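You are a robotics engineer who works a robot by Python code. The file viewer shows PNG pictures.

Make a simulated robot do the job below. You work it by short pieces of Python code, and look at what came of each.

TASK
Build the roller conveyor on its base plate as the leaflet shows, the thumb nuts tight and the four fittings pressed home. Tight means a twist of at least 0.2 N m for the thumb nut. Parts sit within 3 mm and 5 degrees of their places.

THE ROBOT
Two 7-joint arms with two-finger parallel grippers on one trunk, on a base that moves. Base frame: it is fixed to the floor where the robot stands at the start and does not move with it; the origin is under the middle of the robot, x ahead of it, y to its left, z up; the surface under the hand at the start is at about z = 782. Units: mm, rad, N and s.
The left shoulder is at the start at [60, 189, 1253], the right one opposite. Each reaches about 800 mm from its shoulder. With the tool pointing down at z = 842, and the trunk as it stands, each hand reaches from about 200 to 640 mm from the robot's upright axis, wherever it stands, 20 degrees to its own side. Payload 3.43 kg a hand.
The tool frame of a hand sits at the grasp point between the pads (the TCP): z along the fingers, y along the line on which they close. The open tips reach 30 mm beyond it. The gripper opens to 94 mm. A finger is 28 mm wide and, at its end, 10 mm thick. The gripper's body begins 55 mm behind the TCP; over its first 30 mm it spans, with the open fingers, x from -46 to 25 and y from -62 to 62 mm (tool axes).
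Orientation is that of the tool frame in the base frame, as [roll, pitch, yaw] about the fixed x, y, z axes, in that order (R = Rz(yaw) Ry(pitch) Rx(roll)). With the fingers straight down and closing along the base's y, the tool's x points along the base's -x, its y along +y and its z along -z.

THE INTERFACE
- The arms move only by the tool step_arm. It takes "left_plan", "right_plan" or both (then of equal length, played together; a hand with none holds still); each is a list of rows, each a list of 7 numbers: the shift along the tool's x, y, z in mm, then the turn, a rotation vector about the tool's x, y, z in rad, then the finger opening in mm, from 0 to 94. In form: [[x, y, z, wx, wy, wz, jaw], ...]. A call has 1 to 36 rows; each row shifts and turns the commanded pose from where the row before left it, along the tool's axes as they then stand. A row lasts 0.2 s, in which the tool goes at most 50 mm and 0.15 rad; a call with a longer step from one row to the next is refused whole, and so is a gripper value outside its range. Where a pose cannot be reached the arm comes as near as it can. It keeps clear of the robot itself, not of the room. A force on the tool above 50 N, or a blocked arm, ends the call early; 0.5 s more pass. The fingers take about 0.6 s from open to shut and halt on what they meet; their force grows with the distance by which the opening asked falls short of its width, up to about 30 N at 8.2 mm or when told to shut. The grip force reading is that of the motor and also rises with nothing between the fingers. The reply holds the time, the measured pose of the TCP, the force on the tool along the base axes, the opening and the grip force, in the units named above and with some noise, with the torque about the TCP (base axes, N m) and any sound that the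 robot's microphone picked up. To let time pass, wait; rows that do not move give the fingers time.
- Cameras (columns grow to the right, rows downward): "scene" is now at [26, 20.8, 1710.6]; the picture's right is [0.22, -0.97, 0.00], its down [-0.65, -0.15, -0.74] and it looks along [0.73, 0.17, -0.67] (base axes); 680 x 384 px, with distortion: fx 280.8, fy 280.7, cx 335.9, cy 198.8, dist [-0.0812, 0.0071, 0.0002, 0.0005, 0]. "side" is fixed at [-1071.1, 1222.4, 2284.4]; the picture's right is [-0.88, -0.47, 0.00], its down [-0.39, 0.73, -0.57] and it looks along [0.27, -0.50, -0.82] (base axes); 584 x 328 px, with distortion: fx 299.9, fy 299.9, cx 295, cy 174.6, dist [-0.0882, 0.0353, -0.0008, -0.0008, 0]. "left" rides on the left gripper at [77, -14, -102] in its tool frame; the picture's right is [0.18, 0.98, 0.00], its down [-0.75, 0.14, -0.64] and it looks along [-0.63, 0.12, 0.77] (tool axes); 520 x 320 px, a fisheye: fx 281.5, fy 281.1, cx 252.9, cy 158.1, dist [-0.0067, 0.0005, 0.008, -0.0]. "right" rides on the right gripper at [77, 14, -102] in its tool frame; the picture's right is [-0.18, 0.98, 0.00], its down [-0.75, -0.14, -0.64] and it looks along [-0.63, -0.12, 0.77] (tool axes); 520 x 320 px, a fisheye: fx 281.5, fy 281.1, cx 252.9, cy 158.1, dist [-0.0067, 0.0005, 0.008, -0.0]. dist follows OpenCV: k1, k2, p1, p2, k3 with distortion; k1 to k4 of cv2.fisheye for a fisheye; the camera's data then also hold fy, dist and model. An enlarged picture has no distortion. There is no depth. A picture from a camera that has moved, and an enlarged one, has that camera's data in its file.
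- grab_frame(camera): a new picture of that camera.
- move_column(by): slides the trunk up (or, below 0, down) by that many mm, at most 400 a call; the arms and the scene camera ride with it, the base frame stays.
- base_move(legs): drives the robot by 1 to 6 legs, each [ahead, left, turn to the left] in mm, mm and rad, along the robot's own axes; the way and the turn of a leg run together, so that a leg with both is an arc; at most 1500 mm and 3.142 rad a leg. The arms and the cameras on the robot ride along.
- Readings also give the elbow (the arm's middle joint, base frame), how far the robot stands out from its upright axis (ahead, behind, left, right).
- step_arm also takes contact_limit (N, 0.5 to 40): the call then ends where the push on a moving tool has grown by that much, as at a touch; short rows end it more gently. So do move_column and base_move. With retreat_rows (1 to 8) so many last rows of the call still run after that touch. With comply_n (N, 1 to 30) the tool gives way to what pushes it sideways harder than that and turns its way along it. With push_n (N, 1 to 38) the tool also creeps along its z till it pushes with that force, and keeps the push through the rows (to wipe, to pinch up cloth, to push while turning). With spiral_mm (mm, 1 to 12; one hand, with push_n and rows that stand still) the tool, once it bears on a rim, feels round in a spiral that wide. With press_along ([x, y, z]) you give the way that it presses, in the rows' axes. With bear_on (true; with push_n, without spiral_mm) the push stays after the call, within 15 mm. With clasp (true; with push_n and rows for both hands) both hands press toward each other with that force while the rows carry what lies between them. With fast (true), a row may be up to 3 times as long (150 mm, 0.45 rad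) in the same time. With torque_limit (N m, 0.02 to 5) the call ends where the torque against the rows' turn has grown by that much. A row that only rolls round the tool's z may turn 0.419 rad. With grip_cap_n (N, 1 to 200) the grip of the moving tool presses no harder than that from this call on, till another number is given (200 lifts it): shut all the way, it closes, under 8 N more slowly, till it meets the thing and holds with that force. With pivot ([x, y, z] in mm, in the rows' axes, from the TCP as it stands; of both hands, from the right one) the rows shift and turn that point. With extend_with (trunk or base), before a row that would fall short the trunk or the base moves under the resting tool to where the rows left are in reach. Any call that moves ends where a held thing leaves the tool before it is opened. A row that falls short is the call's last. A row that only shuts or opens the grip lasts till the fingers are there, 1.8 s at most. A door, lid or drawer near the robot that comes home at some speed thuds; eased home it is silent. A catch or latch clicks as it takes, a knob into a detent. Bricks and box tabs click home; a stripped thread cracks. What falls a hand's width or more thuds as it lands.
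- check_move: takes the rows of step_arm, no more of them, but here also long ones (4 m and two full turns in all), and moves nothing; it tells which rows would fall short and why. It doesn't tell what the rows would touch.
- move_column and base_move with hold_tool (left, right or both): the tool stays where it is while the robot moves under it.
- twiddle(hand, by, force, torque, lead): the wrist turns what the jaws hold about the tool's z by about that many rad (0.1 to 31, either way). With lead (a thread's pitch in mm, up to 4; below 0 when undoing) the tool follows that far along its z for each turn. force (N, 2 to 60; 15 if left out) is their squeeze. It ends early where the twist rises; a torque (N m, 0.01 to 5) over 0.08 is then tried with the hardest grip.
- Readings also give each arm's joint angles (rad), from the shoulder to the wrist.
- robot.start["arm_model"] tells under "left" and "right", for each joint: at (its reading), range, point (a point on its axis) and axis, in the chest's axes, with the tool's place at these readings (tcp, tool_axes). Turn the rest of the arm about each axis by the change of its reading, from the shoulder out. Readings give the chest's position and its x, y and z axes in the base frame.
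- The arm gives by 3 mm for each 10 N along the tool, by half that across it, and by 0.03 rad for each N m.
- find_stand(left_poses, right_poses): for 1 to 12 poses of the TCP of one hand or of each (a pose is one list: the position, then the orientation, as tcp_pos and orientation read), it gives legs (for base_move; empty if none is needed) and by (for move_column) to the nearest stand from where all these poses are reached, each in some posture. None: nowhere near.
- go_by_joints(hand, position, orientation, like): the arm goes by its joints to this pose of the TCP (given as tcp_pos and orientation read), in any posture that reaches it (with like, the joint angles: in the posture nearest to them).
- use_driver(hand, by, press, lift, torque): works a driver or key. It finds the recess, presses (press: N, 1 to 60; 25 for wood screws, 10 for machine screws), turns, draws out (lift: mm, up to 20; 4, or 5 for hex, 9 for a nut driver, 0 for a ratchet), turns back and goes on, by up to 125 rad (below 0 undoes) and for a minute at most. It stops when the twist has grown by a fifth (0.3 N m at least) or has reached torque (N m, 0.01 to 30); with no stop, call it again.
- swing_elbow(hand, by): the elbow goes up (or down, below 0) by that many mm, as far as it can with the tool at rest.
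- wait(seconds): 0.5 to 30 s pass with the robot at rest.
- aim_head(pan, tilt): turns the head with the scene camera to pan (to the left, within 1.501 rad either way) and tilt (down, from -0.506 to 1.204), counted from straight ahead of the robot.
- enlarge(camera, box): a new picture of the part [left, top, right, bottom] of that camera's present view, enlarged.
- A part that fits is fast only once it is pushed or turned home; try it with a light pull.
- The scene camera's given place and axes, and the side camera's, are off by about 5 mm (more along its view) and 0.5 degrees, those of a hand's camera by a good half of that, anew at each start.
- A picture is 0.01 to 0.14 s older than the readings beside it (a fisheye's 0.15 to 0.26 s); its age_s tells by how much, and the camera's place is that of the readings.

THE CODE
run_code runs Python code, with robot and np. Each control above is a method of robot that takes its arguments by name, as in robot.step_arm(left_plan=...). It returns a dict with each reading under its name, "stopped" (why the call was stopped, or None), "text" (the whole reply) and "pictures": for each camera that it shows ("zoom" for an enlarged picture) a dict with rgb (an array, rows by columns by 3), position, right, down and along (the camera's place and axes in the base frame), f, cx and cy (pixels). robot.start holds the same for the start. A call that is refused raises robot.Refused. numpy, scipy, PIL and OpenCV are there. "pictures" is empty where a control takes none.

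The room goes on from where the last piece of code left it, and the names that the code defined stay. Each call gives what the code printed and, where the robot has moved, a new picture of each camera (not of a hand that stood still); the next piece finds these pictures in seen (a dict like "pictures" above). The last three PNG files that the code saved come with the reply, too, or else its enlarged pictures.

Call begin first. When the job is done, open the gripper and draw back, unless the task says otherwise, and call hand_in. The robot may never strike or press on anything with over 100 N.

Request:
begin()

```text
The code runs in /workdir/runs/start0.
t: 0.0
left_tcp_pos: [322.8, 433.8, 1120.6]
left_orientation: [-3.14, -0.003, 3.141]
left_force: [0.5, -0.3, 0.1]
left_torque: [-0.03, 0.01, 0.03]
left_gripper_width: 94.0
left_grasp_force: 0.1
left_joint angles: [0.75, 0.344, 0.201, 1.944, 0.0, 0.653, -0.749]
left_elbow: [180.6, 300.2, 1521.1]
right_tcp_pos: [326.1, -129.4, 1050.5]
right_orientation: [-3.139, -0.001, 3.141]
right_force: [0.8, -0.1, -0.5]
right_torque: [-0.04, -0.02, 0.01]
right_gripper_width: 93.8
right_grasp_force: 0.0
right_joint angles: [-0.218, 0.23, 0.463, 2.176, 0.0, 0.272, 0.218]
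right_elbow: [219.6, -152.0, 1512.0]
trunk travel left (down, up): [-825.0, 165.0]
robot x, y, heading: [-1.4, -0.2, 0.001]
stands out: [378.0, 230.0, 495.0, 266.0]
chest position: [1.6, 1.8, 1252.1]
chest axes: [[1.0, 0.0, -0.0011], [0.0, 1.0, -0.0009], [0.0011, 0.0009, 1.0]]
head pan, tilt: [0.225, 0.73]
at 0 s; pictures: scene, right, left, side
```

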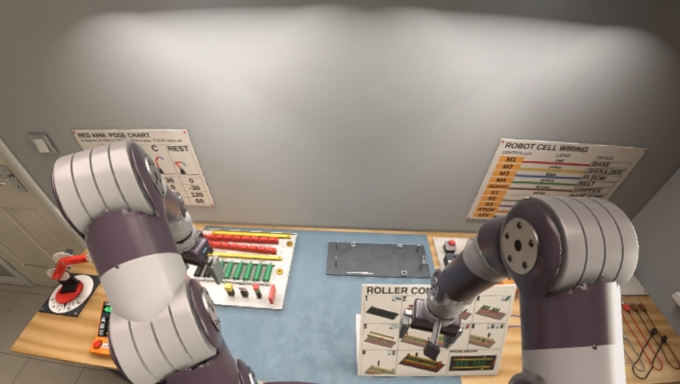

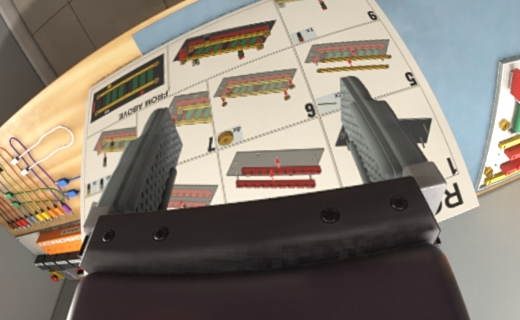

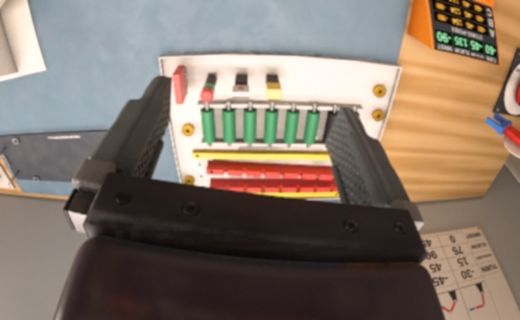

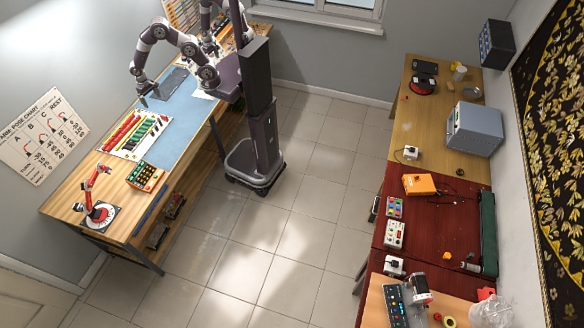

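```python
print(robot.start.keys())
print(robot.start["arm_model"])
print({k:(v if k!='rgb' else v.shape) for k,v in robot.start['pictures']['scene'].items()})
r=robot.enlarge(camera="scene",box=[350,275,530,384])
r=robot.enlarge(camera="scene",box=[190,220,310,320])
r=robot.enlarge(camera="scene",box=[320,225,440,295])
print(r['text'])
```

```text
dict_keys(['stopped', 'text', 't', 'left_tcp_pos', 'left_orientation', 'left_force', 'left_torque', 'left_gripper_width', 'left_grasp_force', 'left_joint angles', 'left_elbow', 'right_tcp_pos', 'right_orientation', 'right_force', 'right_torque', 'right_gripper_width', 'right_grasp_force', 'right_joint angles', 'right_elbow', 'trunk travel left (down, up)', 'robot x, y, heading', 'stands out', 'chest position', 'chest axes', 'head pan, tilt', 'pictures', 'arm_model'])
{'left': {'at': [0.74997, 0.34383, 0.20106, 1.94412, -0.00052, 0.6524, -0.74962], 'range': [[-2.25147, 2.25147], [-0.31416, 2.70526], [-0.45379, 1.65806], [0.03491, 2.56563], [-2.86234, 2.86234], [-2.00713, 0.95993], [-3.00197, 3.00197]], 'point': [[58.8, 187.8, -99.4], [58.7, 187.7, 0.6], [97.7, 224.1, 150.2], [179.4, 300.3, 268.1], [238.1, 354.9, 220.5], [320.0, 431.2, 74.5], [320.1, 431.3, 4.5]], 'axis': [[-0.0011, -0.0009, 1.0], [-0.6816, 0.7317, -0.0001], [-0.6816, 0.7317, -0.0001], [-0.6816, 0.7317, -0.0001], [-0.4451, -0.4146, 0.7937], [-0.6814, 0.7319, 0.0002], [-0.001, -0.0012, 1.0]], 'slides': [False, False, False, False, False, False, False], 'tcp': [320.2, 431.4, -130.5], 'tool_axes': [[-1.0, 0.0, -0.001], [0.0, 1.0, 0.0012], [0.001, 0.0012, -1.0]]}, 'right': {'at': [-0.21886, 0.23056, 0.46199, 2.1766, -0.00017, 0.27245, 0.21904], 'range': [[-2.25147, 2.25147], [-0.31416, 2.70526], [-0.45379, 1.65806], [0.03491, 2.56563], [-2.86234, 2.86234], [-2.00713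, 0.95993], [-3.00197, 3.00197]], 'point': [[58.8, -189.8, -99.7], [58.7, -189.9, 0.3], [93.9, -182.2, 154.9], [218.8, -154.5, 255.1], [274.2, -142.1, 181.2], [322.7, -131.2, 4.1], [322.8, -131.1, -65.9]], 'axis': [[0.0011, 0.0009, -1.0], [-0.2172, 0.9761, 0.0006], [-0.2172, 0.9761, 0.0006], [-0.2172, 0.9761, 0.0006], [0.2637, 0.0593, -0.9628], [-0.2173, 0.9761, 0.0006], [0.0011, 0.0009, -1.0]], 'slides': [False, False, False, False, False, False, False], 'tcp': [322.9, -131.0, -200.9], 'tool_axes': [[-1.0, 0.0, -0.0011], [0.0, 1.0, 0.0009], [0.0011, 0.0009, -1.0]]}}
{'position': array([  26. ,   20.8, 1710.6]), 'right': array([ 2.232e-01, -9.748e-01,  6.000e-04]), 'down': array([-0.6511, -0.1495, -0.7441]), 'along': array([ 0.7254,  0.1657, -0.6681]), 'f': 280.8, 'cx': 335.9, 'cy': 198.8, 'fy': 280.7, 'dist': array([-0.0812,  0.0071,  0.0002,  0.0005,  0.    ]), 'model': 'radial', 'age_s': 0.038, 'rgb': (384, 680, 3)}
5.35 times; it has an f, cx and cy of its own
at 0 s; pictures: 002_zoom.png, 003_zoom.png, 004_zoom.png
```

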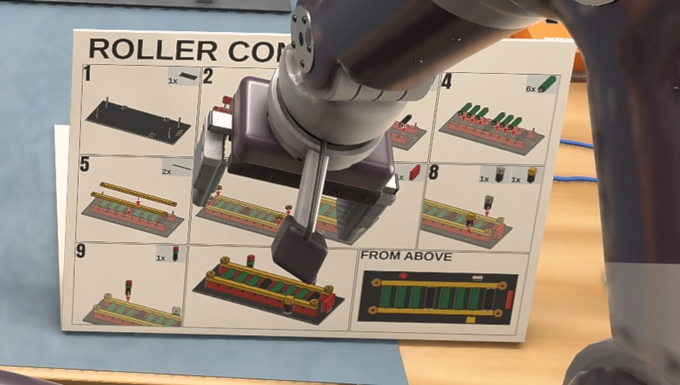

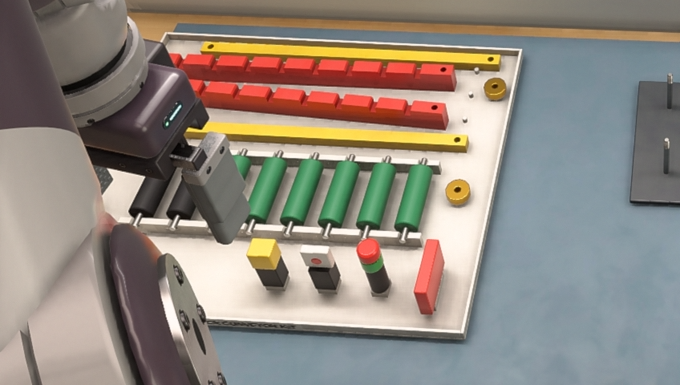

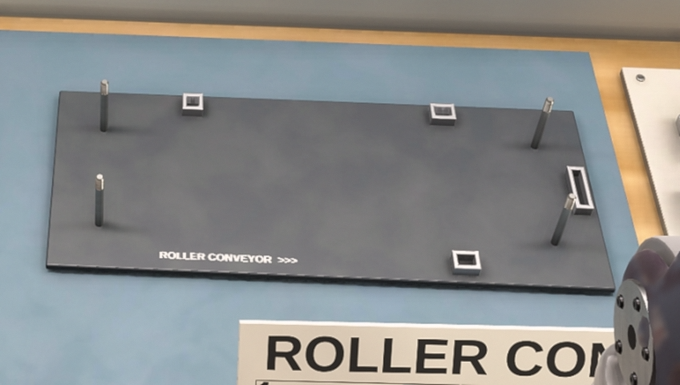

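```python
import cv2, time
from scipy.spatial.transform import Rotation as Rot
from PIL import Image
np.set_printoptions(precision=2,suppress=True,linewidth=160)
S={'last':robot.start}
def R_of(o): return Rot.from_euler('xyz',o).as_matrix()
def upd(r):
    if 'left_tcp_pos' in r: S['last']=r
    return r
def pose(h):
    r=S['last']; return np.array(r[h+'_tcp_pos'],float), R_of(r[h+'_orientation'])
def Rdown(yaw=0.0):
    # fingers straight down; yaw=0: closing along base y, tool x along -x
    return Rot.from_euler('z',yaw).as_matrix()@np.diag([-1.,1,-1])
CMD={}
JAW={'left':94,'right':94}
for h in ('left','right'): CMD[h]=pose(h)
def rows_to(p0,R0,p1,R1,jaw,step=45,rstep=0.14,n=None):
    rv=Rot.from_matrix(R0.T@R1).as_rotvec()
    if n is None: n=max(1,int(np.ceil(np.linalg.norm(p1-p0)/step)),int(np.ceil(np.linalg.norm(rv)/rstep)))
    rows=[];R=R0.copy();dR=Rot.from_rotvec(rv/n).as_matrix()
    for i in range(n):
        d=R.T@((p1-p0)/n)
        rows.append([*map(float,d),*map(float,rv/n),float(jaw)])
        R=R@dR
    return rows
def brief(r,h):
    print(h,'t',r['t'],'pos',r[h+'_tcp_pos'],'ori',r[h+'_orientation'],'F',r[h+'_force'],'T',r[h+'_torque'],'w',r[h+'_gripper_width'],'gf',r[h+'_grasp_force'],'stop',r['stopped'])
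p,R=pose('right')
rowsR=rows_to(p,R,np.array([250,-420,1130.]),Rdown(0),94,n=10)
p,R=pose('left')
rowsL=rows_to(p,R,np.array([200,520,1130.]),Rdown(0),94,n=10)
print(robot.check_move(left_plan=rowsL,right_plan=rowsR)['text'])
r=upd(robot.step_arm(left_plan=rowsL,right_plan=rowsR)); print(r['text'])
```

```text
every row is in reach
t: 2.5
left_tcp_pos: [198.7, 517.8, 1129.8]
left_orientation: [-3.139, -0.001, 3.141]
left_force: [-0.3, 0.0, 0.6]
left_torque: [0.02, -0.03, 0.01]
left_gripper_width: 94.0
left_grasp_force: 0.1
left_joint angles: [1.176, 0.325, 0.199, 1.936, 0.002, 0.682, -1.178]
left_elbow: [119.2, 334.9, 1525.0]
right_tcp_pos: [249.3, -419.8, 1127.3]
right_orientation: [3.136, -0.001, 3.142]
right_force: [-0.3, 0.7, 0.6]
right_torque: [-0.01, 0.0, 0.0]
right_gripper_width: 93.8
right_grasp_force: 0.2
right_joint angles: [0.887, 0.131, 0.309, 2.11, 0.003, 0.593, -0.89]
right_elbow: [135.3, -283.3, 1540.6]
left joints allow a turn about the tool's z of: [1.745, -4.189]
right joints allow a turn about the tool's z of: [3.84, -2.094]
trunk travel left (down, up): [-825.0, 165.0]
robot x, y, heading: [-1.4, -0.2, 0.001]
stands out: [303.0, 230.0, 580.0, 483.0]
chest position: [0.2, 0.2, 1251.6]
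chest axes: [[1.0, 0.0, -0.0001], [0.0, 1.0, 0.0001], [0.0001, -0.0001, 1.0]]
head pan, tilt: [0.225, 0.73]
at 2 s; pictures: scene, right, left, side
```

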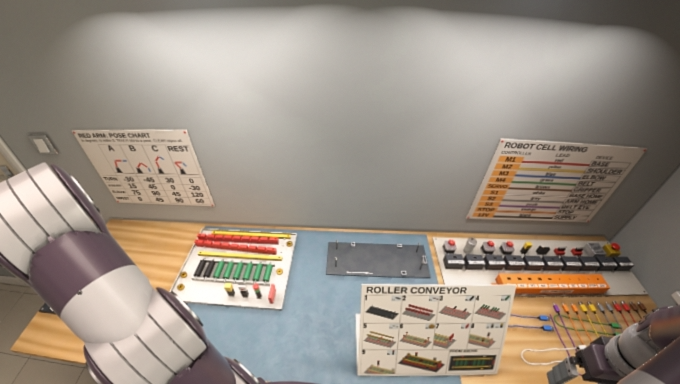

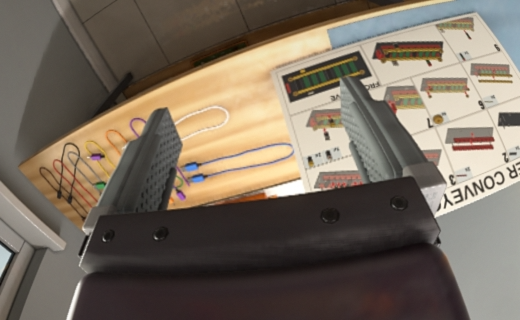

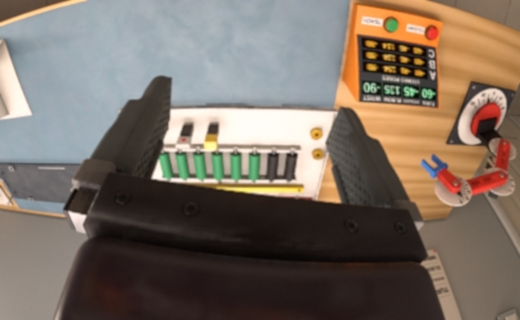

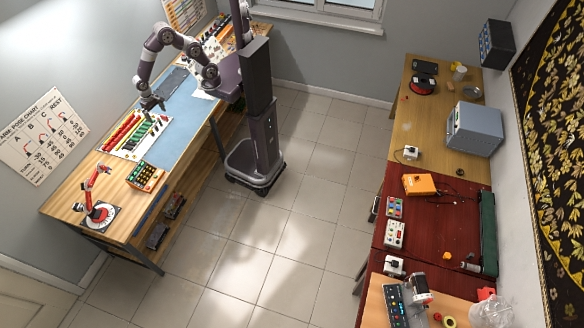

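```python
r=robot.enlarge(camera="scene",box=[355,280,440,335])
r=robot.enlarge(camera="scene",box=[430,280,520,335])
r=robot.enlarge(camera="scene",box=[355,320,440,380])
```

```text
at 2 s; pictures: 008_zoom.png, 009_zoom.png, 010_zoom.png
```

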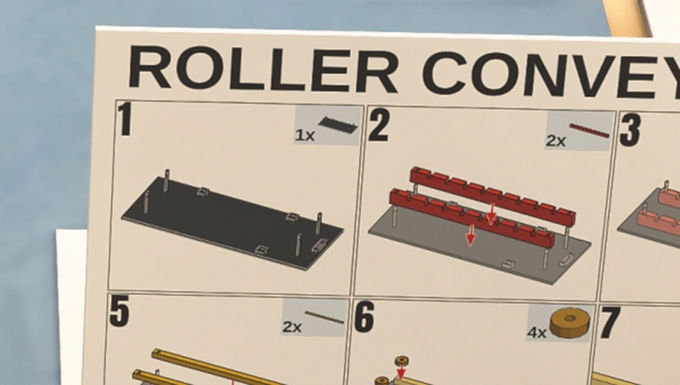

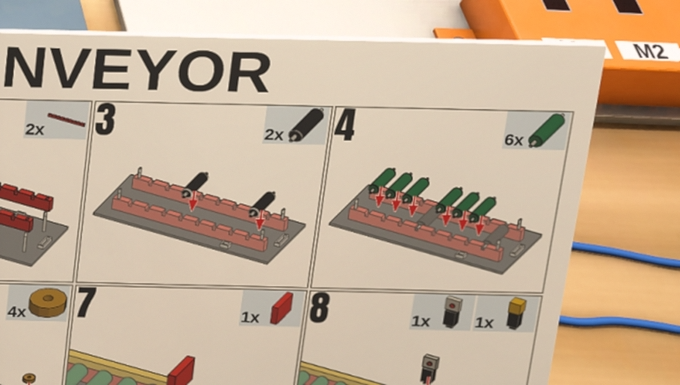

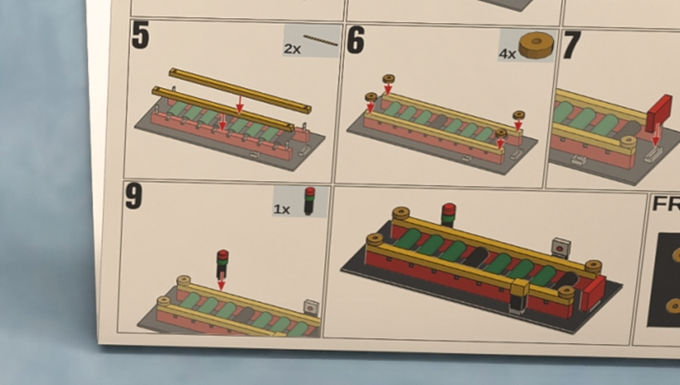

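```python
r=robot.enlarge(camera="scene",box=[425,320,515,380])
r=robot.enlarge(camera="scene",box=[355,280,520,380])
r=robot.enlarge(camera="scene",box=[168,222,304,312])
```

```text
at 2 s; pictures: 011_zoom.png, 012_zoom.png, 013_zoom.png
```

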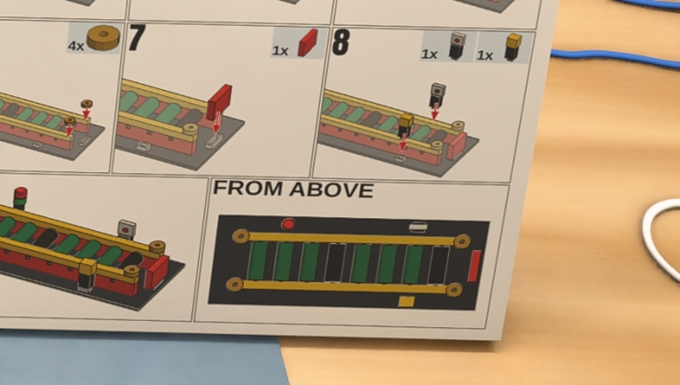

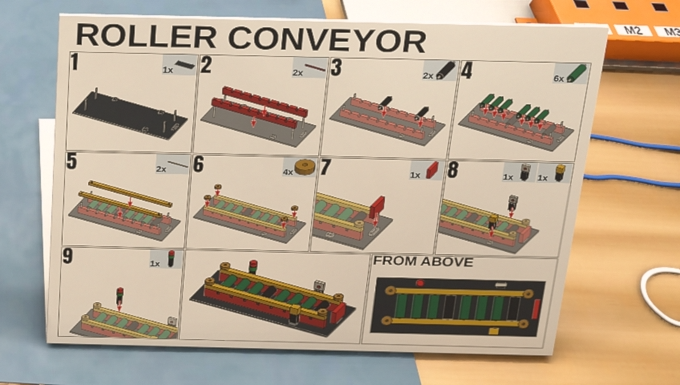

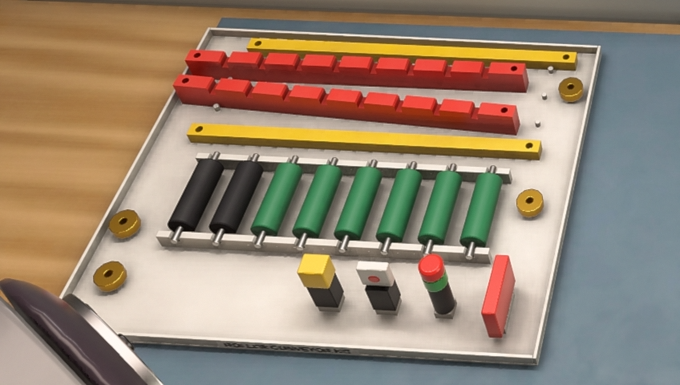

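```python
r=robot.enlarge(camera="scene",box=[395,345,450,376])
r=robot.enlarge(camera="scene",box=[447,347,502,378])
r=robot.enlarge(camera="scene",box=[460,318,515,349])
```

```text
at 2 s; pictures: 014_zoom.png, 015_zoom.png, 016_zoom.png
```

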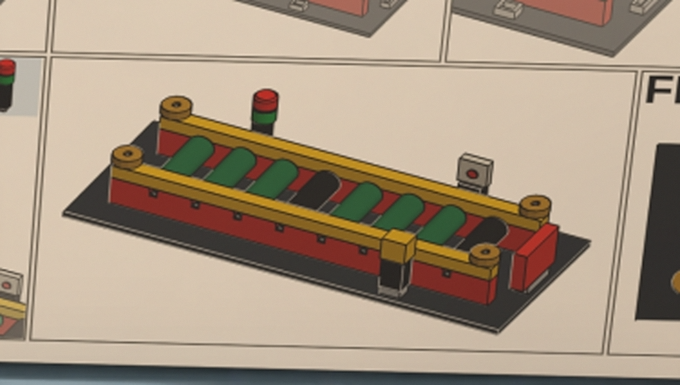

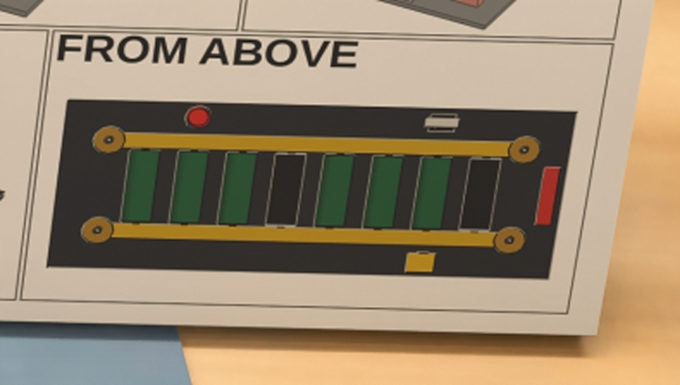

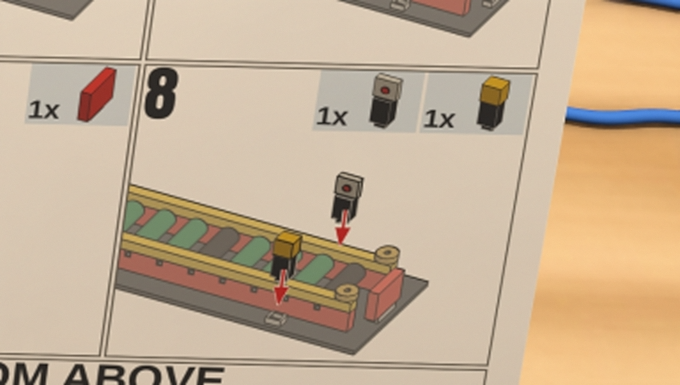

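```python
def ray(pic,u,v):
    f=pic['f'];fy=pic.get('fy',f)
    K=np.array([[f,0,pic['cx']],[0,fy,pic['cy']],[0,0,1.]])
    pt=np.array([[[u,v]]],float)
    m=pic.get('model')
    if m is None or pic.get('dist') is None: x,y=(u-pic['cx'])/f,(v-pic['cy'])/fy
    elif 'fish' in m: x,y=cv2.fisheye.undistortPoints(pt,K,np.array(pic['dist'],float)[:4])[0,0]
    else: x,y=cv2.undistortPoints(pt,K,np.array(pic['dist'],float))[0,0]
    d=x*np.array(pic['right'])+y*np.array(pic['down'])+np.array(pic['along'])
    return np.array(pic['position'],float),d/np.linalg.norm(d)
def onz(pic,u,v,z):
    o,d=ray(pic,u,v); return o+d*(z-o[2])/d[2]
def proj(pic,P):
    P=np.atleast_2d(np.array(P,float))-np.array(pic['position'])
    c=np.stack([P@np.array(pic['right']),P@np.array(pic['down']),P@np.array(pic['along'])],1)
    f=pic['f'];fy=pic.get('fy',f)
    K=np.array([[f,0,pic['cx']],[0,fy,pic['cy']],[0,0,1.]])
    m=pic.get('model')
    if m is None or pic.get('dist') is None: return np.stack([c[:,0]/c[:,2]*f+pic['cx'],c[:,1]/c[:,2]*fy+pic['cy']],1)
    if 'fish' in m: return cv2.fisheye.projectPoints(c[None],np.zeros(3),np.zeros(3),K,np.array(pic['dist'],float)[:4])[0][0]
    return cv2.projectPoints(c,np.zeros(3),np.zeros(3),K,np.array(pic['dist'],float))[0][:,0]
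def tri(obs):
    A=np.zeros((3,3));b=np.zeros(3);rs=[]
    for pic,u,v in obs:
        o,d=ray(pic,u,v);M=np.eye(3)-np.outer(d,d);A+=M;b+=M@o;rs.append((o,M))
    P=np.linalg.solve(A,b)
    return P,[round(float(np.linalg.norm(M@(P-o))),2) for o,M in rs]
def zoom(cam,box):
    return robot.enlarge(camera=cam,box=[int(b) for b in box])['pictures']['zoom']
zp=zoom('scene',[320,225,440,295]); zt=zoom('scene',[168,222,304,312])
print({k:(v if k!='rgb' else v.shape) for k,v in zp.items()})
for n,(u,v) in dict(c1=(60,92),c2=(573,111),c3=(614,290),c4=(47,267),s1=(104,130),s2=(535,148),s3=(556,244),s4=(99,226)).items(): print(n,onz(zp,u,v,787))
for n,(u,v,z) in dict(t1=(208,29,790),t2=(600,46,790),t3=(538,360,790),y1a=(258,44,795),y1b=(569,57,795),r1a=(196,55,812),r1b=(514,68,812),r2a=(186,80,812),r2b=(504,110,812),y2a=(199,129,795),y2b=(529,146,795),n1=(571,87,795),n2=(529,200,795),n3=(124,221,795),n4=(109,274,795),ro1=(196,195,805),ro8=(483,207,805),fy=(330,308,787),fw=(388,312,787),fl=(445,315,787),fs=(497,325,787)).items(): print(n,onz(zt,u,v,z))
sc=seen['scene']
for n,(u,v) in dict(lb1=(359,375),lb2=(498,378),tf=(200,383),tb=(360,229),tf2=(20,353)).items(): print(n,onz(sc,u,v,782))
sd=seen['side']
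print(proj(sd,[[250,0,782],[200,0,782],[300,0,782]]))
zs=zoom('side',[150,20,290,140])
```

```text
{'position': array([  24.3,   19.2, 1710.7]), 'right': array([ 0.22, -0.97, -0.  ]), 'down': array([-0.65, -0.15, -0.74]), 'along': array([ 0.73,  0.17, -0.67]), 'f': 1501.2, 'cx': 98.9, 'cy': -140.4, 'age_s': 0.032, 'rgb': (385, 680, 3)}
c1 [755.73 218.13 787.  ]
c2 [ 826.31 -174.96  787.  ]
c3 [ 670.49 -201.91  787.  ]
c4 [600.06 188.8  787.  ]
s1 [727.08 176.17 787.  ]
s2 [ 783.43 -146.62  787.  ]
s3 [ 699.86 -162.34  787.  ]
s4 [641.59 160.55 787.  ]
t1 [697.94 787.36 790.  ]
t2 [769.65 365.   790.  ]
t3 [427.25 302.7  790.  ]
y1a [687.06 718.99 795.  ]
y1b [743.81 389.98 795.  ]
r1a [646.9  760.39 812.  ]
r1b [703.98 432.9  812.  ]
r2a [615.1  750.93 812.  ]
r2b [651.39 422.13 812.  ]
y2a [573.75 715.5  795.  ]
y2b [627.5  388.91 795.  ]
n1 [706.21 374.11 795.  ]
n2 [569.71 366.14 795.  ]
n3 [465.1  722.26 795.  ]
n4 [414.66 701.33 795.  ]
ro1 [499.68 666.66 805.  ]
ro8 [547.22 400.95 805.  ]
fy [432.39 498.05 787.  ]
fw [440.25 446.9  787.  ]
fl [448.74 397.28 787.  ]
fs [450.18 349.58 787.  ]
lb1 [284.83   8.69 782.  ]
lb2 [ 356.93 -403.71  782.  ]
tf [148.89 460.64 782.  ]
tb [863.22 101.82 782.  ]
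tf2 [  38.45 1115.7   782.  ]
[[215.57 101.14]
 [221.   103.25]
 [210.23  99.07]]
at 2 s; pictures: 017_zoom.png, 018_zoom.png, 019_zoom.png
```

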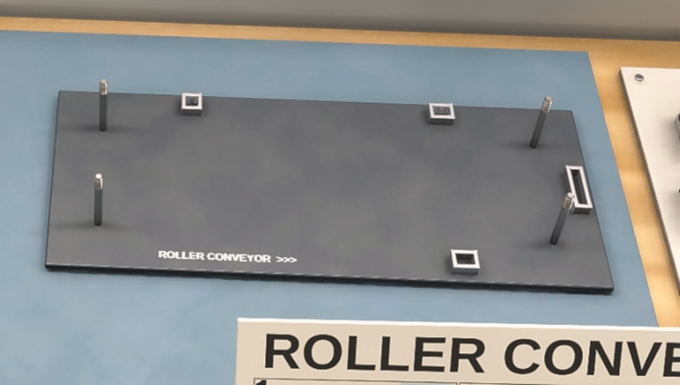

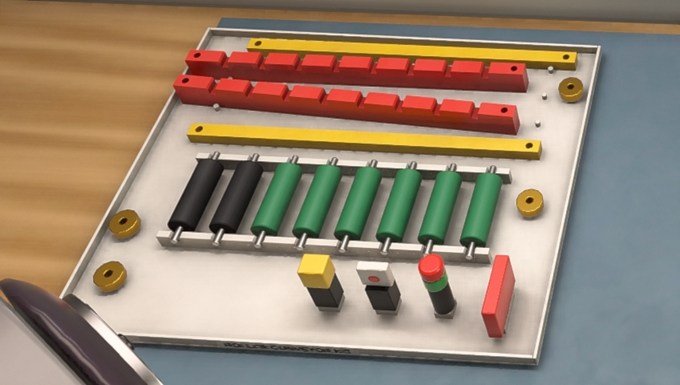

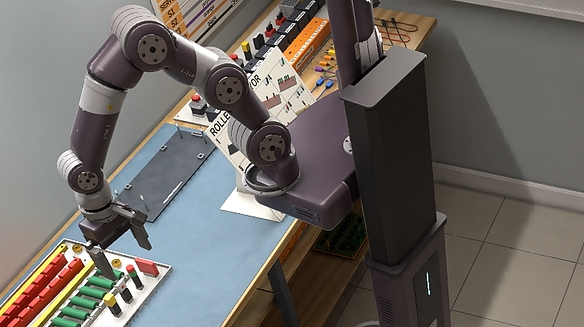

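```python
zs=zoom('side',[170,90,310,210])
zs2=zoom('side',[60,110,240,290])
yaw=0.178
def ori(R): return [float(a) for a in Rot.from_matrix(R).as_euler('xyz')]
o=ori(Rdown(yaw))
for name,P in dict(plate=[[727,176,830],[783,-147,830],[700,-162,830],[641,160,830]],tray=[[715,555,800],[440,450,830],[414,701,800],[706,374,800]],rail=[[715,555,800],[755,15,830]]).items():
    print(name,robot.find_stand(left_poses=[p+o for p in P])['text'])
    print(name,'R',robot.find_stand(right_poses=[p+o for p in P])['text'])
```

```text
plate legs: [[75.0, -75.0, 0.0], [0.0, 0.0, -1.047]]
by: -100.0
plate R legs: [[75.0, -75.0, 0.0], [0.0, 0.0, 1.571]]
by: -200.0
tray legs: [[0.0, 375.0, 0.0], [0.0, 0.0, -1.047]]
by: -200.0
tray R legs: [[0.0, 375.0, 0.0], [0.0, 0.0, 1.571]]
by: -200.0
rail legs: None
by: None
rail R legs: None
by: None
at 2 s; pictures: scene, side, 020_zoom.png, 021_zoom.png
```

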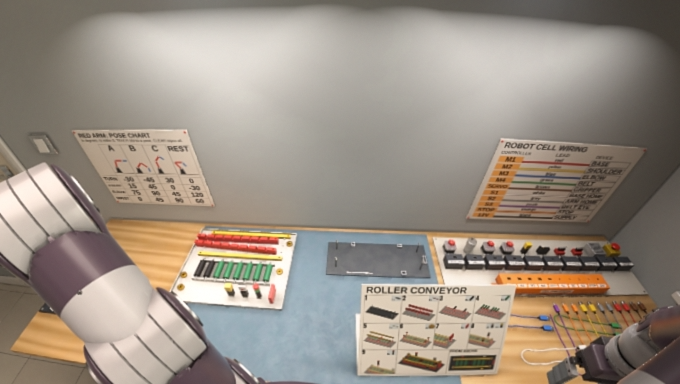

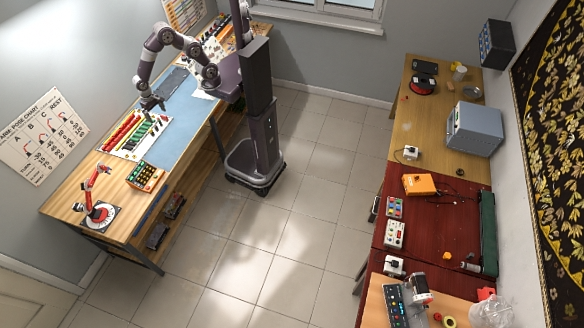

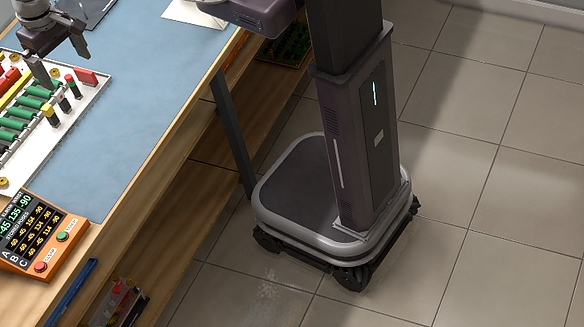

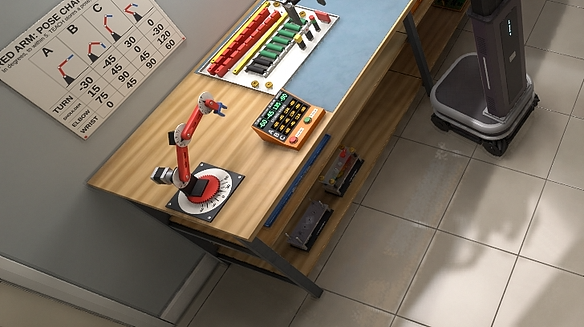

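```python
nT=np.array([np.cos(yaw),np.sin(yaw),0]); tT=np.array([-np.sin(yaw),np.cos(yaw),0])
def T(p): return np.array([p@nT,p@tT,p[2]])
print('legfoot',T(onz(zs,251,198,0)),'endleg',T(onz(zs2,321,296,0)))
print('table corner',T(onz(zs2,249,240,782)),T(onz(zs2,86,181,782)),'edge',T(onz(zs,222,55,782)),T(onz(zs,40,315,782)))
for z in (100,150,200,250,300): print(z,'shelf edge',T(onz(zs,150,320,z)),T(onz(zs,300,75,z)),T(onz(zs2,305,273,z)))
for z in (0,100,200): print(z,'base',onz(zs,252,200,z),onz(zs,345,272,z),onz(zs,412,205,z),onz(zs,312,133,z),onz(zs,360,292,z),onz(zs,268,252,z))
zs3=zoom('side',[205,120,295,200])
zs4=zoom('side',[170,30,290,130])
```

```text
legfoot [339.14 -34.91   0.  ] endleg [ 313.08 1094.1     0.  ]
table corner [ 217.01 1118.32  782.  ] [ 843.33 1111.29  782.  ] edge [219.5   41.45 782.  ] [226.67 873.93 782.  ]
100 shelf edge [378.25 549.53 100.  ] [ 366.01 -564.74  100.  ] [ 379.53 1044.63  100.  ]
150 shelf edge [350.42 568.83 150.  ] [ 338.45 -519.93  150.  ] [ 351.67 1052.6   150.  ]
200 shelf edge [322.58 588.13 200.  ] [ 310.9  -475.12  200.  ] [ 323.8  1060.57  200.  ]
250 shelf edge [294.75 607.43 250.  ] [ 283.35 -430.32  250.  ] [ 295.94 1068.54  250.  ]
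300 shelf edge [266.92 626.73 300.  ] [ 255.79 -385.51  300.  ] [ 268.08 1076.51  300.  ]
0 base [331.57  31.29   0.  ] [-119.65  130.72    0.  ] [-180.71 -217.35    0.  ] [ 318.12 -334.15    0.  ] [-204.16  173.04    0.  ] [153.5  186.22   0.  ]
100 base [270.17  83.43 100.  ] [-161.3   178.51  100.  ] [-219.69 -154.33  100.  ] [ 257.3  -266.01  100.  ] [-242.11  218.98  100.  ] [ 99.89 231.58 100.  ]
200 base [208.77 135.57 200.  ] [-202.95  226.3   200.  ] [-258.66  -91.3   200.  ] [ 196.49 -197.87  200.  ] [-280.06  264.91  200.  ] [ 46.28 276.94 200.  ]
at 2 s; pictures: 029_zoom.png, 030_zoom.png
```

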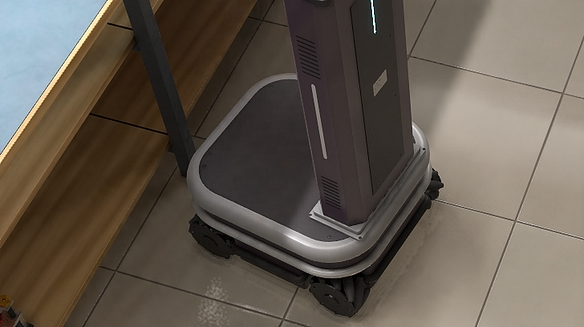

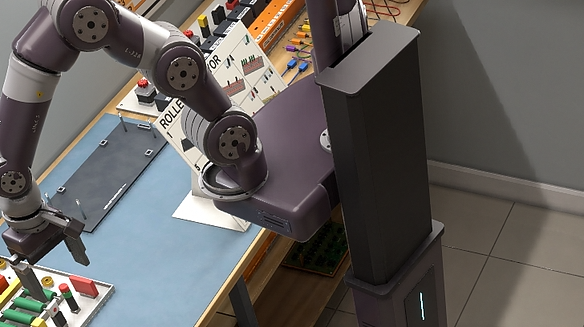

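```python
zl=zoom('scene',[355,280,520,380])
zs5=zoom('side',[190,25,270,105])
def save(img,name,s=1):
    im=Image.fromarray(np.ascontiguousarray(img))
    if s!=1: im=im.resize((int(im.width*s),int(im.height*s)),Image.BICUBIC)
    im.save(name)
def draw(pic,polys,name,s=2,col=(255,0,255)):
    im=cv2.resize(np.ascontiguousarray(pic['rgb']),None,fx=s,fy=s,interpolation=cv2.INTER_CUBIC)
    for P in polys:
        q=(proj(pic,P)+0.5)*s-0.5
        if len(q)==1: cv2.drawMarker(im,tuple(int(round(a)) for a in q[0]),col,cv2.MARKER_CROSS,9,1)
        else: cv2.polylines(im,[np.round(q*16).astype(np.int32)],False,col,1,cv2.LINE_AA,4)
    if name: save(im,name)
    return im
box=lambda a,b,z:[[a,b,z],[a,-b,z],[-a,-b,z],[-a,b,z],[a,b,z]]
draw(zs3,[box(230,220,0),box(230,220,200)],'a.png')
save(zs5['rgb'],'b.png',2)
```

```text
at 2 s; pictures: a.png, b.png
```

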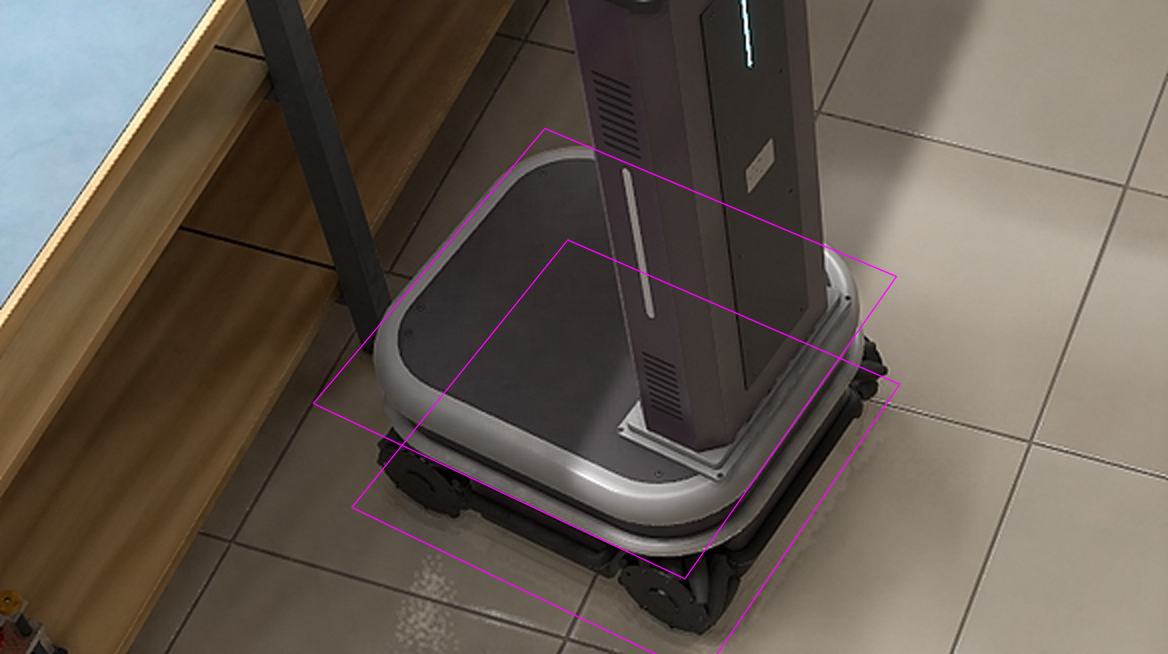

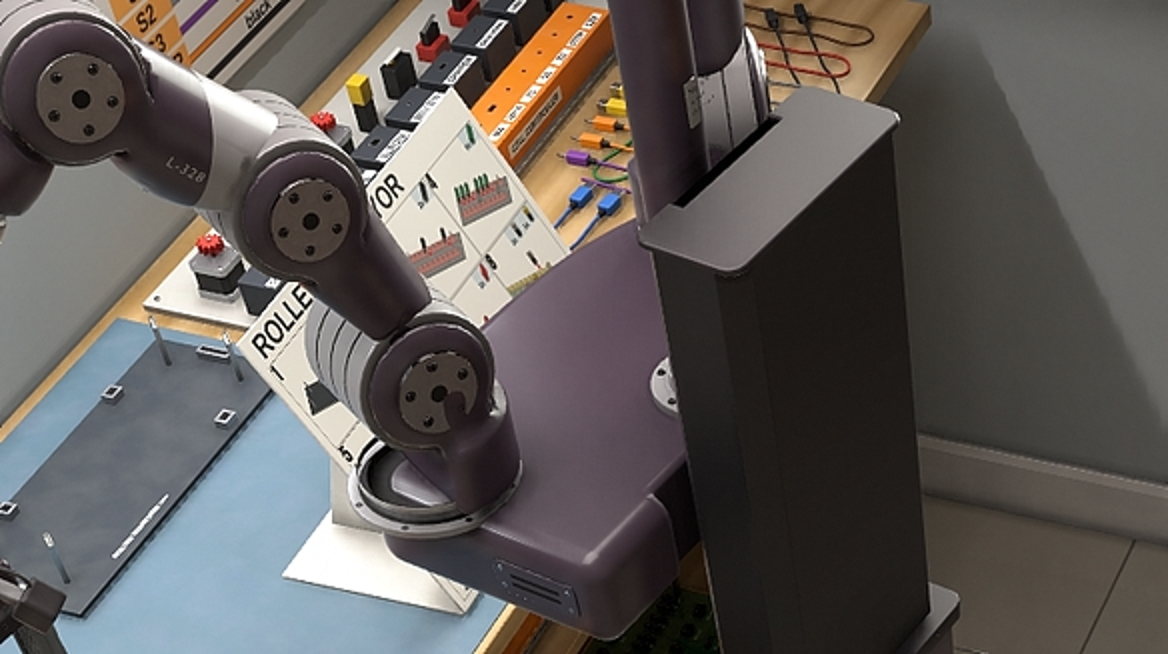

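```python
for a,b in (((59,14),(236,343)),((607,26),(452,88)),((40,119),(283,577))):
    P,e=tri([(zl,*a),(zs5,b[0]/2,b[1]/2)]); print(P,T(P),e)
for a,b in (((547,98),(152,316)),((570,195),(225,334)),((98,176),(46,534))):
    P,e=tri([(zp,*a),(zs5,b[0]/2,b[1]/2)]); print(P,T(P),e)
for z in (1000,1030,1060,1090): print(z,onz(zs5,605/2,640/2,z),onz(zs5,390/2,560/2,z))
for z in (1100,1130,1150): print(z,onz(zs5,592/2,560/2,z))
for z in (0,100,150,200,250): print('leg',z,T(onz(zs3,340/2,300/2,z)),T(onz(zs3,268/2,90/2,z)),T(onz(zs3,368/2,352/2,z)),T(onz(zs3,335/2,268/2,z)))
```

```text
[ 414.76   37.34 1055.46] [ 414.82  -36.69 1055.46] [9.8, 9.8]
[ 503.49 -376.41 1046.51] [ 428.89 -459.61 1046.51] [11.57, 11.57]
[457.62  45.24 788.67] [458.39 -36.5  788.67] [11.8, 11.8]
[ 751.86 -143.91  864.21] [ 714.5  -274.76  864.21] [12.46, 12.46]
[ 677.49 -162.14  855.63] [ 638.08 -279.54  855.63] [12.52, 12.52]
[619.82 153.96 858.85] [637.29  41.78 858.85] [11.5, 11.5]
1000 [ -45.79  147.45 1000.  ] [ 165.6   151.73 1000.  ]
1030 [ -69.74  172.56 1030.  ] [ 136.72  176.74 1030.  ]
1060 [ -93.68  197.67 1060.  ] [ 107.83  201.74 1060.  ]
1090 [-117.63  222.78 1090.  ] [  78.95  226.75 1090.  ]
1100 [ -65.85  162.88 1100.  ]
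1130 [ -91.31  189.71 1130.  ]
1150 [-108.29  207.6  1150.  ]
leg 0 [407.48 -87.15   0.  ] [ 644.77 -366.2     0.  ] [341.86 -27.01   0.  ] [ 434.88 -129.61    0.  ]
leg 100 [352.97 -22.36 100.  ] [ 579.88 -289.2   100.  ] [290.22  35.14 100.  ] [379.17 -62.97 100.  ]
leg 150 [325.72  10.03 150.  ] [ 547.43 -250.71  150.  ] [264.4   66.22 150.  ] [351.31 -29.65 150.  ]
leg 200 [298.46  42.42 200.  ] [ 514.98 -212.21  200.  ] [238.58  97.29 200.  ] [323.46   3.67 200.  ]
leg 250 [271.21  74.81 250.  ] [ 482.53 -173.71  250.  ] [212.77 128.37 250.  ] [295.6   36.99 250.  ]
at 2 s; pictures: none, as the robot has not moved
```

```python
r=upd(robot.move_column(by=80))
r=upd(robot.base_move(legs=[[-60,0,0],[0,0,yaw-np.pi/2]])); print(r['text'])
r=upd(robot.aim_head(pan=1.45,tilt=0.85)); print(r['text'])
```

```text
t: 8.3
left_tcp_pos: [485.0, -110.8, 1209.3]
left_orientation: [3.14, 0.003, 1.736]
left_force: [0.7, 0.2, 0.2]
left_torque: [0.01, -0.02, -0.04]
left_gripper_width: 94.0
left_grasp_force: 0.1
left_joint angles: [1.176, 0.319, 0.208, 1.934, 0.005, 0.677, -1.182]
left_elbow: [295.3, -64.8, 1604.5]
right_tcp_pos: [-433.7, -315.8, 1209.1]
right_orientation: [3.141, 0.001, 1.737]
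right_force: [-1.0, -0.4, -0.2]
right_torque: [-0.03, 0.01, 0.02]
right_gripper_width: 93.8
right_grasp_force: 0.1
right_joint angles: [0.888, 0.136, 0.297, 2.117, 0.003, 0.59, -0.892]
right_elbow: [-316.4, -180.0, 1624.9]
trunk travel left (down, up): [-905.0, 85.0]
robot x, y, heading: [-61.6, 0.6, -1.409]
stands out: [303.0, 257.0, 581.0, 483.0]
chest position: [-59.6, -0.6, 1331.6]
chest axes: [[0.1642, -0.9864, -0.0004], [0.9864, 0.1642, -0.0001], [0.0002, -0.0004, 1.0]]
head pan, tilt: [0.225, 0.73]
t: 10.1
left_tcp_pos: [486.5, -108.9, 1210.5]
left_orientation: [-3.141, 0.004, 1.736]
left_force: [-0.6, 0.5, 0.2]
left_torque: [-0.01, 0.0, 0.02]
left_gripper_width: 94.0
left_grasp_force: 0.0
left_joint angles: [1.178, 0.319, 0.208, 1.936, 0.007, 0.677, -1.183]
left_elbow: [295.3, -64.8, 1604.5]
right_tcp_pos: [-432.3, -315.2, 1210.3]
right_orientation: [3.141, 0.001, 1.737]
right_force: [-0.2, -0.5, -0.3]
right_torque: [0.02, -0.02, 0.01]
right_gripper_width: 93.8
right_grasp_force: 0.0
right_joint angles: [0.888, 0.136, 0.297, 2.117, 0.003, 0.59, -0.89]
right_elbow: [-316.4, -180.0, 1624.9]
trunk travel left (down, up): [-905.0, 85.0]
robot x, y, heading: [-61.6, 0.6, -1.407]
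stands out: [303.0, 257.0, 581.0, 483.0]
chest position: [-59.3, -0.5, 1331.6]
chest axes: [[0.1653, -0.9862, -0.0004], [0.9862, 0.1653, -0.0003], [0.0004, -0.0003, 1.0]]
head pan, tilt: [1.45, 0.85]
at 10 s; pictures: scene, right, left, side
```

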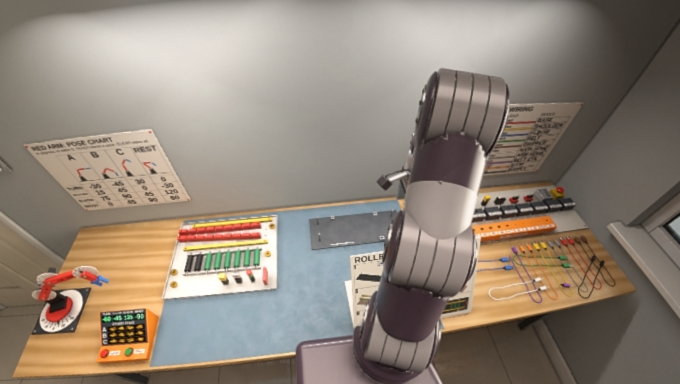

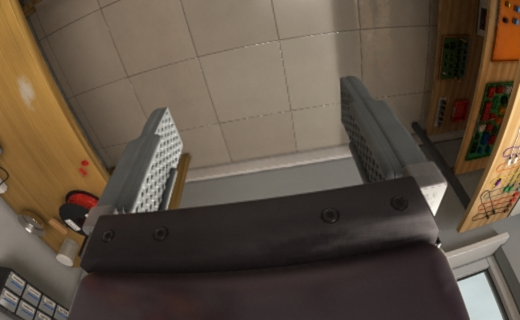

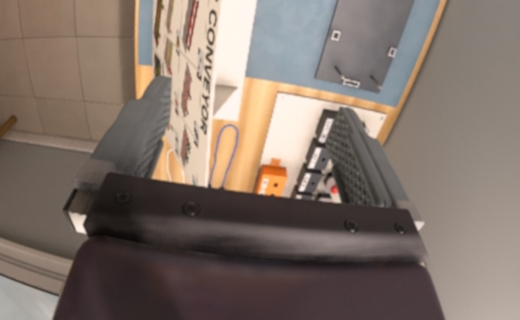

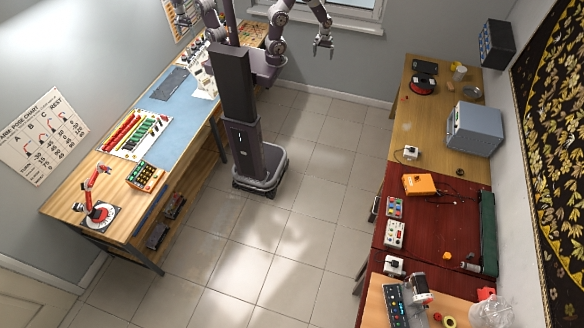

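```python
def W(n,t,z): return n*nT+t*tT+np.array([0,0,z])
H0=yaw-np.pi/2
def basepose():
    x,y,h=S['last']['robot x, y, heading']; return np.array([x,y,0.]),h
def drive_to(n,t,**kw):
    p,h=basepose(); d=W(n,t,0)-p
    a=d@np.array([np.cos(h),np.sin(h),0]); l=d@np.array([-np.sin(h),np.cos(h),0])
    dh=H0-h
    legs=[]
    if abs(dh)>0.006:
        legs.append([0,0,float(dh)]); h=H0
        a=d@np.array([np.cos(h),np.sin(h),0]); l=d@np.array([-np.sin(h),np.cos(h),0])
    legs.append([float(a),float(l),0.0])
    r=upd(robot.base_move(legs=legs,**kw)); p,h=basepose()
    print('base at',T(p),'dh',round(h-H0,4),'stop',r['stopped'])
    return r
r=drive_to(40,-20); print(r['text'])
zs3=zoom('side',[195,110,295,200])
```

```text
base at [ 40.47 -17.34   0.  ] dh -0.0002 stop None
t: 12.1
left_tcp_pos: [594.0, -115.6, 1208.0]
left_orientation: [-3.14, 0.004, 1.751]
left_force: [0.0, 0.8, 0.6]
left_torque: [0.01, 0.03, 0.01]
left_gripper_width: 94.0
left_grasp_force: 0.1
left_joint angles: [1.178, 0.319, 0.208, 1.934, 0.007, 0.677, -1.183]
left_elbow: [397.1, -71.4, 1603.1]
right_tcp_pos: [-320.9, -333.8, 1210.7]
right_orientation: [-3.139, -0.001, 1.751]
right_force: [1.4, -0.2, 0.2]
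right_torque: [0.0, 0.02, -0.03]
right_gripper_width: 93.8
right_grasp_force: 0.2
right_joint angles: [0.887, 0.136, 0.297, 2.117, 0.002, 0.59, -0.89]
right_elbow: [-207.8, -195.9, 1619.3]
trunk travel left (down, up): [-905.0, 85.0]
robot x, y, heading: [42.9, -9.9, -1.393]
stands out: [304.0, 244.0, 584.0, 479.0]
chest position: [47.4, -12.6, 1333.5]
chest axes: [[0.1788, -0.9839, -0.0011], [0.9839, 0.1788, -0.0031], [0.0032, -0.0006, 1.0]]
head pan, tilt: [1.45, 0.85]
at 12 s; pictures: scene, right, left, side, 038_zoom.png
```

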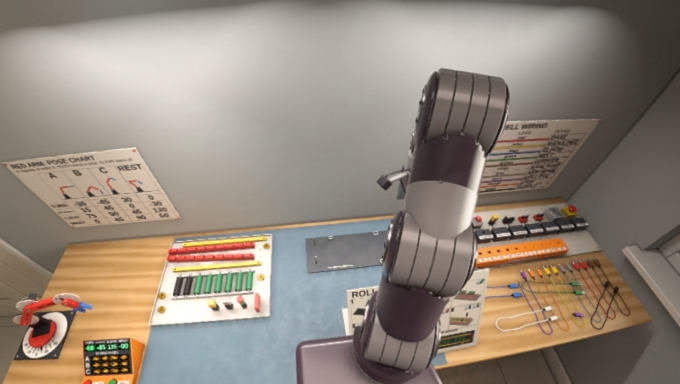

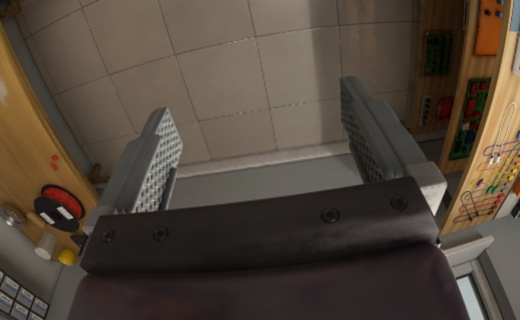

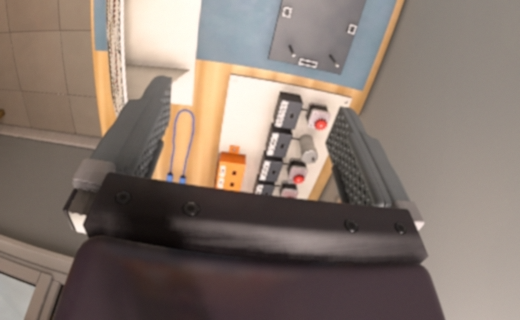

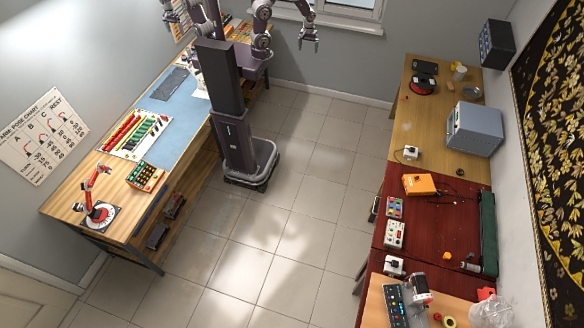

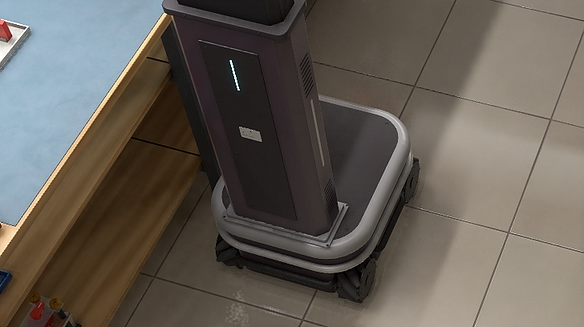

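```python
H='left'
def go(p,R=None,jaw=None,step=45,rstep=0.14,n=None,show=True,tail=0,**kw):
    p0,R0=pose(H)
    if R is None: R=R0
    if jaw is None: jaw=JAW[H]
    JAW[H]=jaw
    rows=rows_to(p0,R0,np.array(p,float),R,jaw,step,rstep,n)+[[0,0,0,0,0,0,float(jaw)]]*tail
    r=upd(robot.step_arm(left_plan=rows,**kw))
    if show: rep(r)
    return r
def rep(r=None,tag=''):
    r=r or S['last']
    p=np.array(r['left_tcp_pos']);R=R_of(r['left_orientation'])
    e=Rot.from_matrix(Rot.from_euler('z',-yaw).as_matrix()@R@np.diag([-1.,1,-1])).as_euler('xyz')
    print(tag,'t',r['t'],'ntz',T(p),'rpy',np.round(e,4).tolist(),'F',T(np.array(r['left_force'])),'M',T(np.array(r['left_torque'])),'w',r['left_gripper_width'],'gf',r['left_grasp_force'],'stop',r['stopped'])
r=drive_to(52,-40)
r=go(W(660,-100,1200),Rdown(yaw-np.pi/2))
r=upd(robot.move_column(by=-110)); print(r['text'])
for i in range(8):
    r=upd(robot.wait(seconds=0.5)); print(r['left_tcp_pos'],r['left_orientation'],r['robot x, y, heading'],r['chest position'])
```

```text
base at [ 53.43 -43.55   0.  ] dh 0.0038 stop None
 t 14.9 ntz [ 659.9   -95.04 1199.8 ] rpy [0.0006, -0.006, -1.5706] F [-0.55 -0.21  0.1 ] M [-0.   -0.01  0.02] w 94.0 gf 0.0 stop None
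t: 16.8
left_tcp_pos: [667.1, 23.2, 1091.0]
left_orientation: [-3.14, 0.001, 1.752]
left_force: [-0.6, -0.2, 0.4]
left_torque: [-0.02, -0.01, -0.03]
left_gripper_width: 94.0
left_grasp_force: 0.2
left_joint angles: [1.587, 0.504, 0.169, 1.689, 0.0, 0.78, -1.587]
left_elbow: [455.2, -16.7, 1467.6]
right_tcp_pos: [-309.3, -352.6, 1100.2]
right_orientation: [-3.142, 0.003, 1.75]
right_force: [-0.1, -0.5, 0.1]
right_torque: [0.02, 0.0, 0.0]
right_gripper_width: 93.8
right_grasp_force: 0.1
right_joint angles: [0.888, 0.136, 0.297, 2.115, 0.003, 0.593, -0.89]
right_elbow: [-194.1, -217.0, 1509.6]
trunk travel left (down, up): [-795.0, 195.0]
robot x, y, heading: [60.2, -33.3, -1.389]
stands out: [303.0, 259.0, 669.0, 483.0]
chest position: [60.0, -32.9, 1224.0]
chest axes: [[0.1787, -0.9839, 0.0001], [0.9839, 0.1787, -0.0006], [0.0005, 0.0002, 1.0]]
head pan, tilt: [1.45, 0.85]
[667.1, 23.1, 1090.6] [-3.14, 0.001, 1.752] [60.2, -33.3, -1.389] [60.1, -33.0, 1224.0]
[667.1, 23.1, 1090.6] [-3.14, 0.001, 1.752] [60.2, -33.3, -1.389] [60.1, -33.0, 1224.0]
[667.1, 23.1, 1090.6] [-3.14, 0.001, 1.752] [60.2, -33.3, -1.389] [60.1, -33.0, 1224.0]
[667.1, 23.1, 1090.5] [-3.14, 0.001, 1.752] [60.2, -33.3, -1.389] [60.1, -33.0, 1224.0]
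[667.1, 23.1, 1090.5] [-3.14, 0.001, 1.752] [60.2, -33.3, -1.389] [60.1, -33.0, 1224.0]
[667.1, 23.1, 1090.5] [-3.14, 0.001, 1.752] [60.2, -33.3, -1.389] [60.1, -33.0, 1224.0]
[667.1, 23.1, 1090.5] [-3.14, 0.001, 1.752] [60.2, -33.3, -1.389] [60.1, -33.0, 1224.0]
[667.1, 23.1, 1090.5] [-3.14, 0.001, 1.752] [60.2, -33.3, -1.389] [60.1, -33.0, 1224.0]
at 21 s; pictures: scene, right, left, side
```

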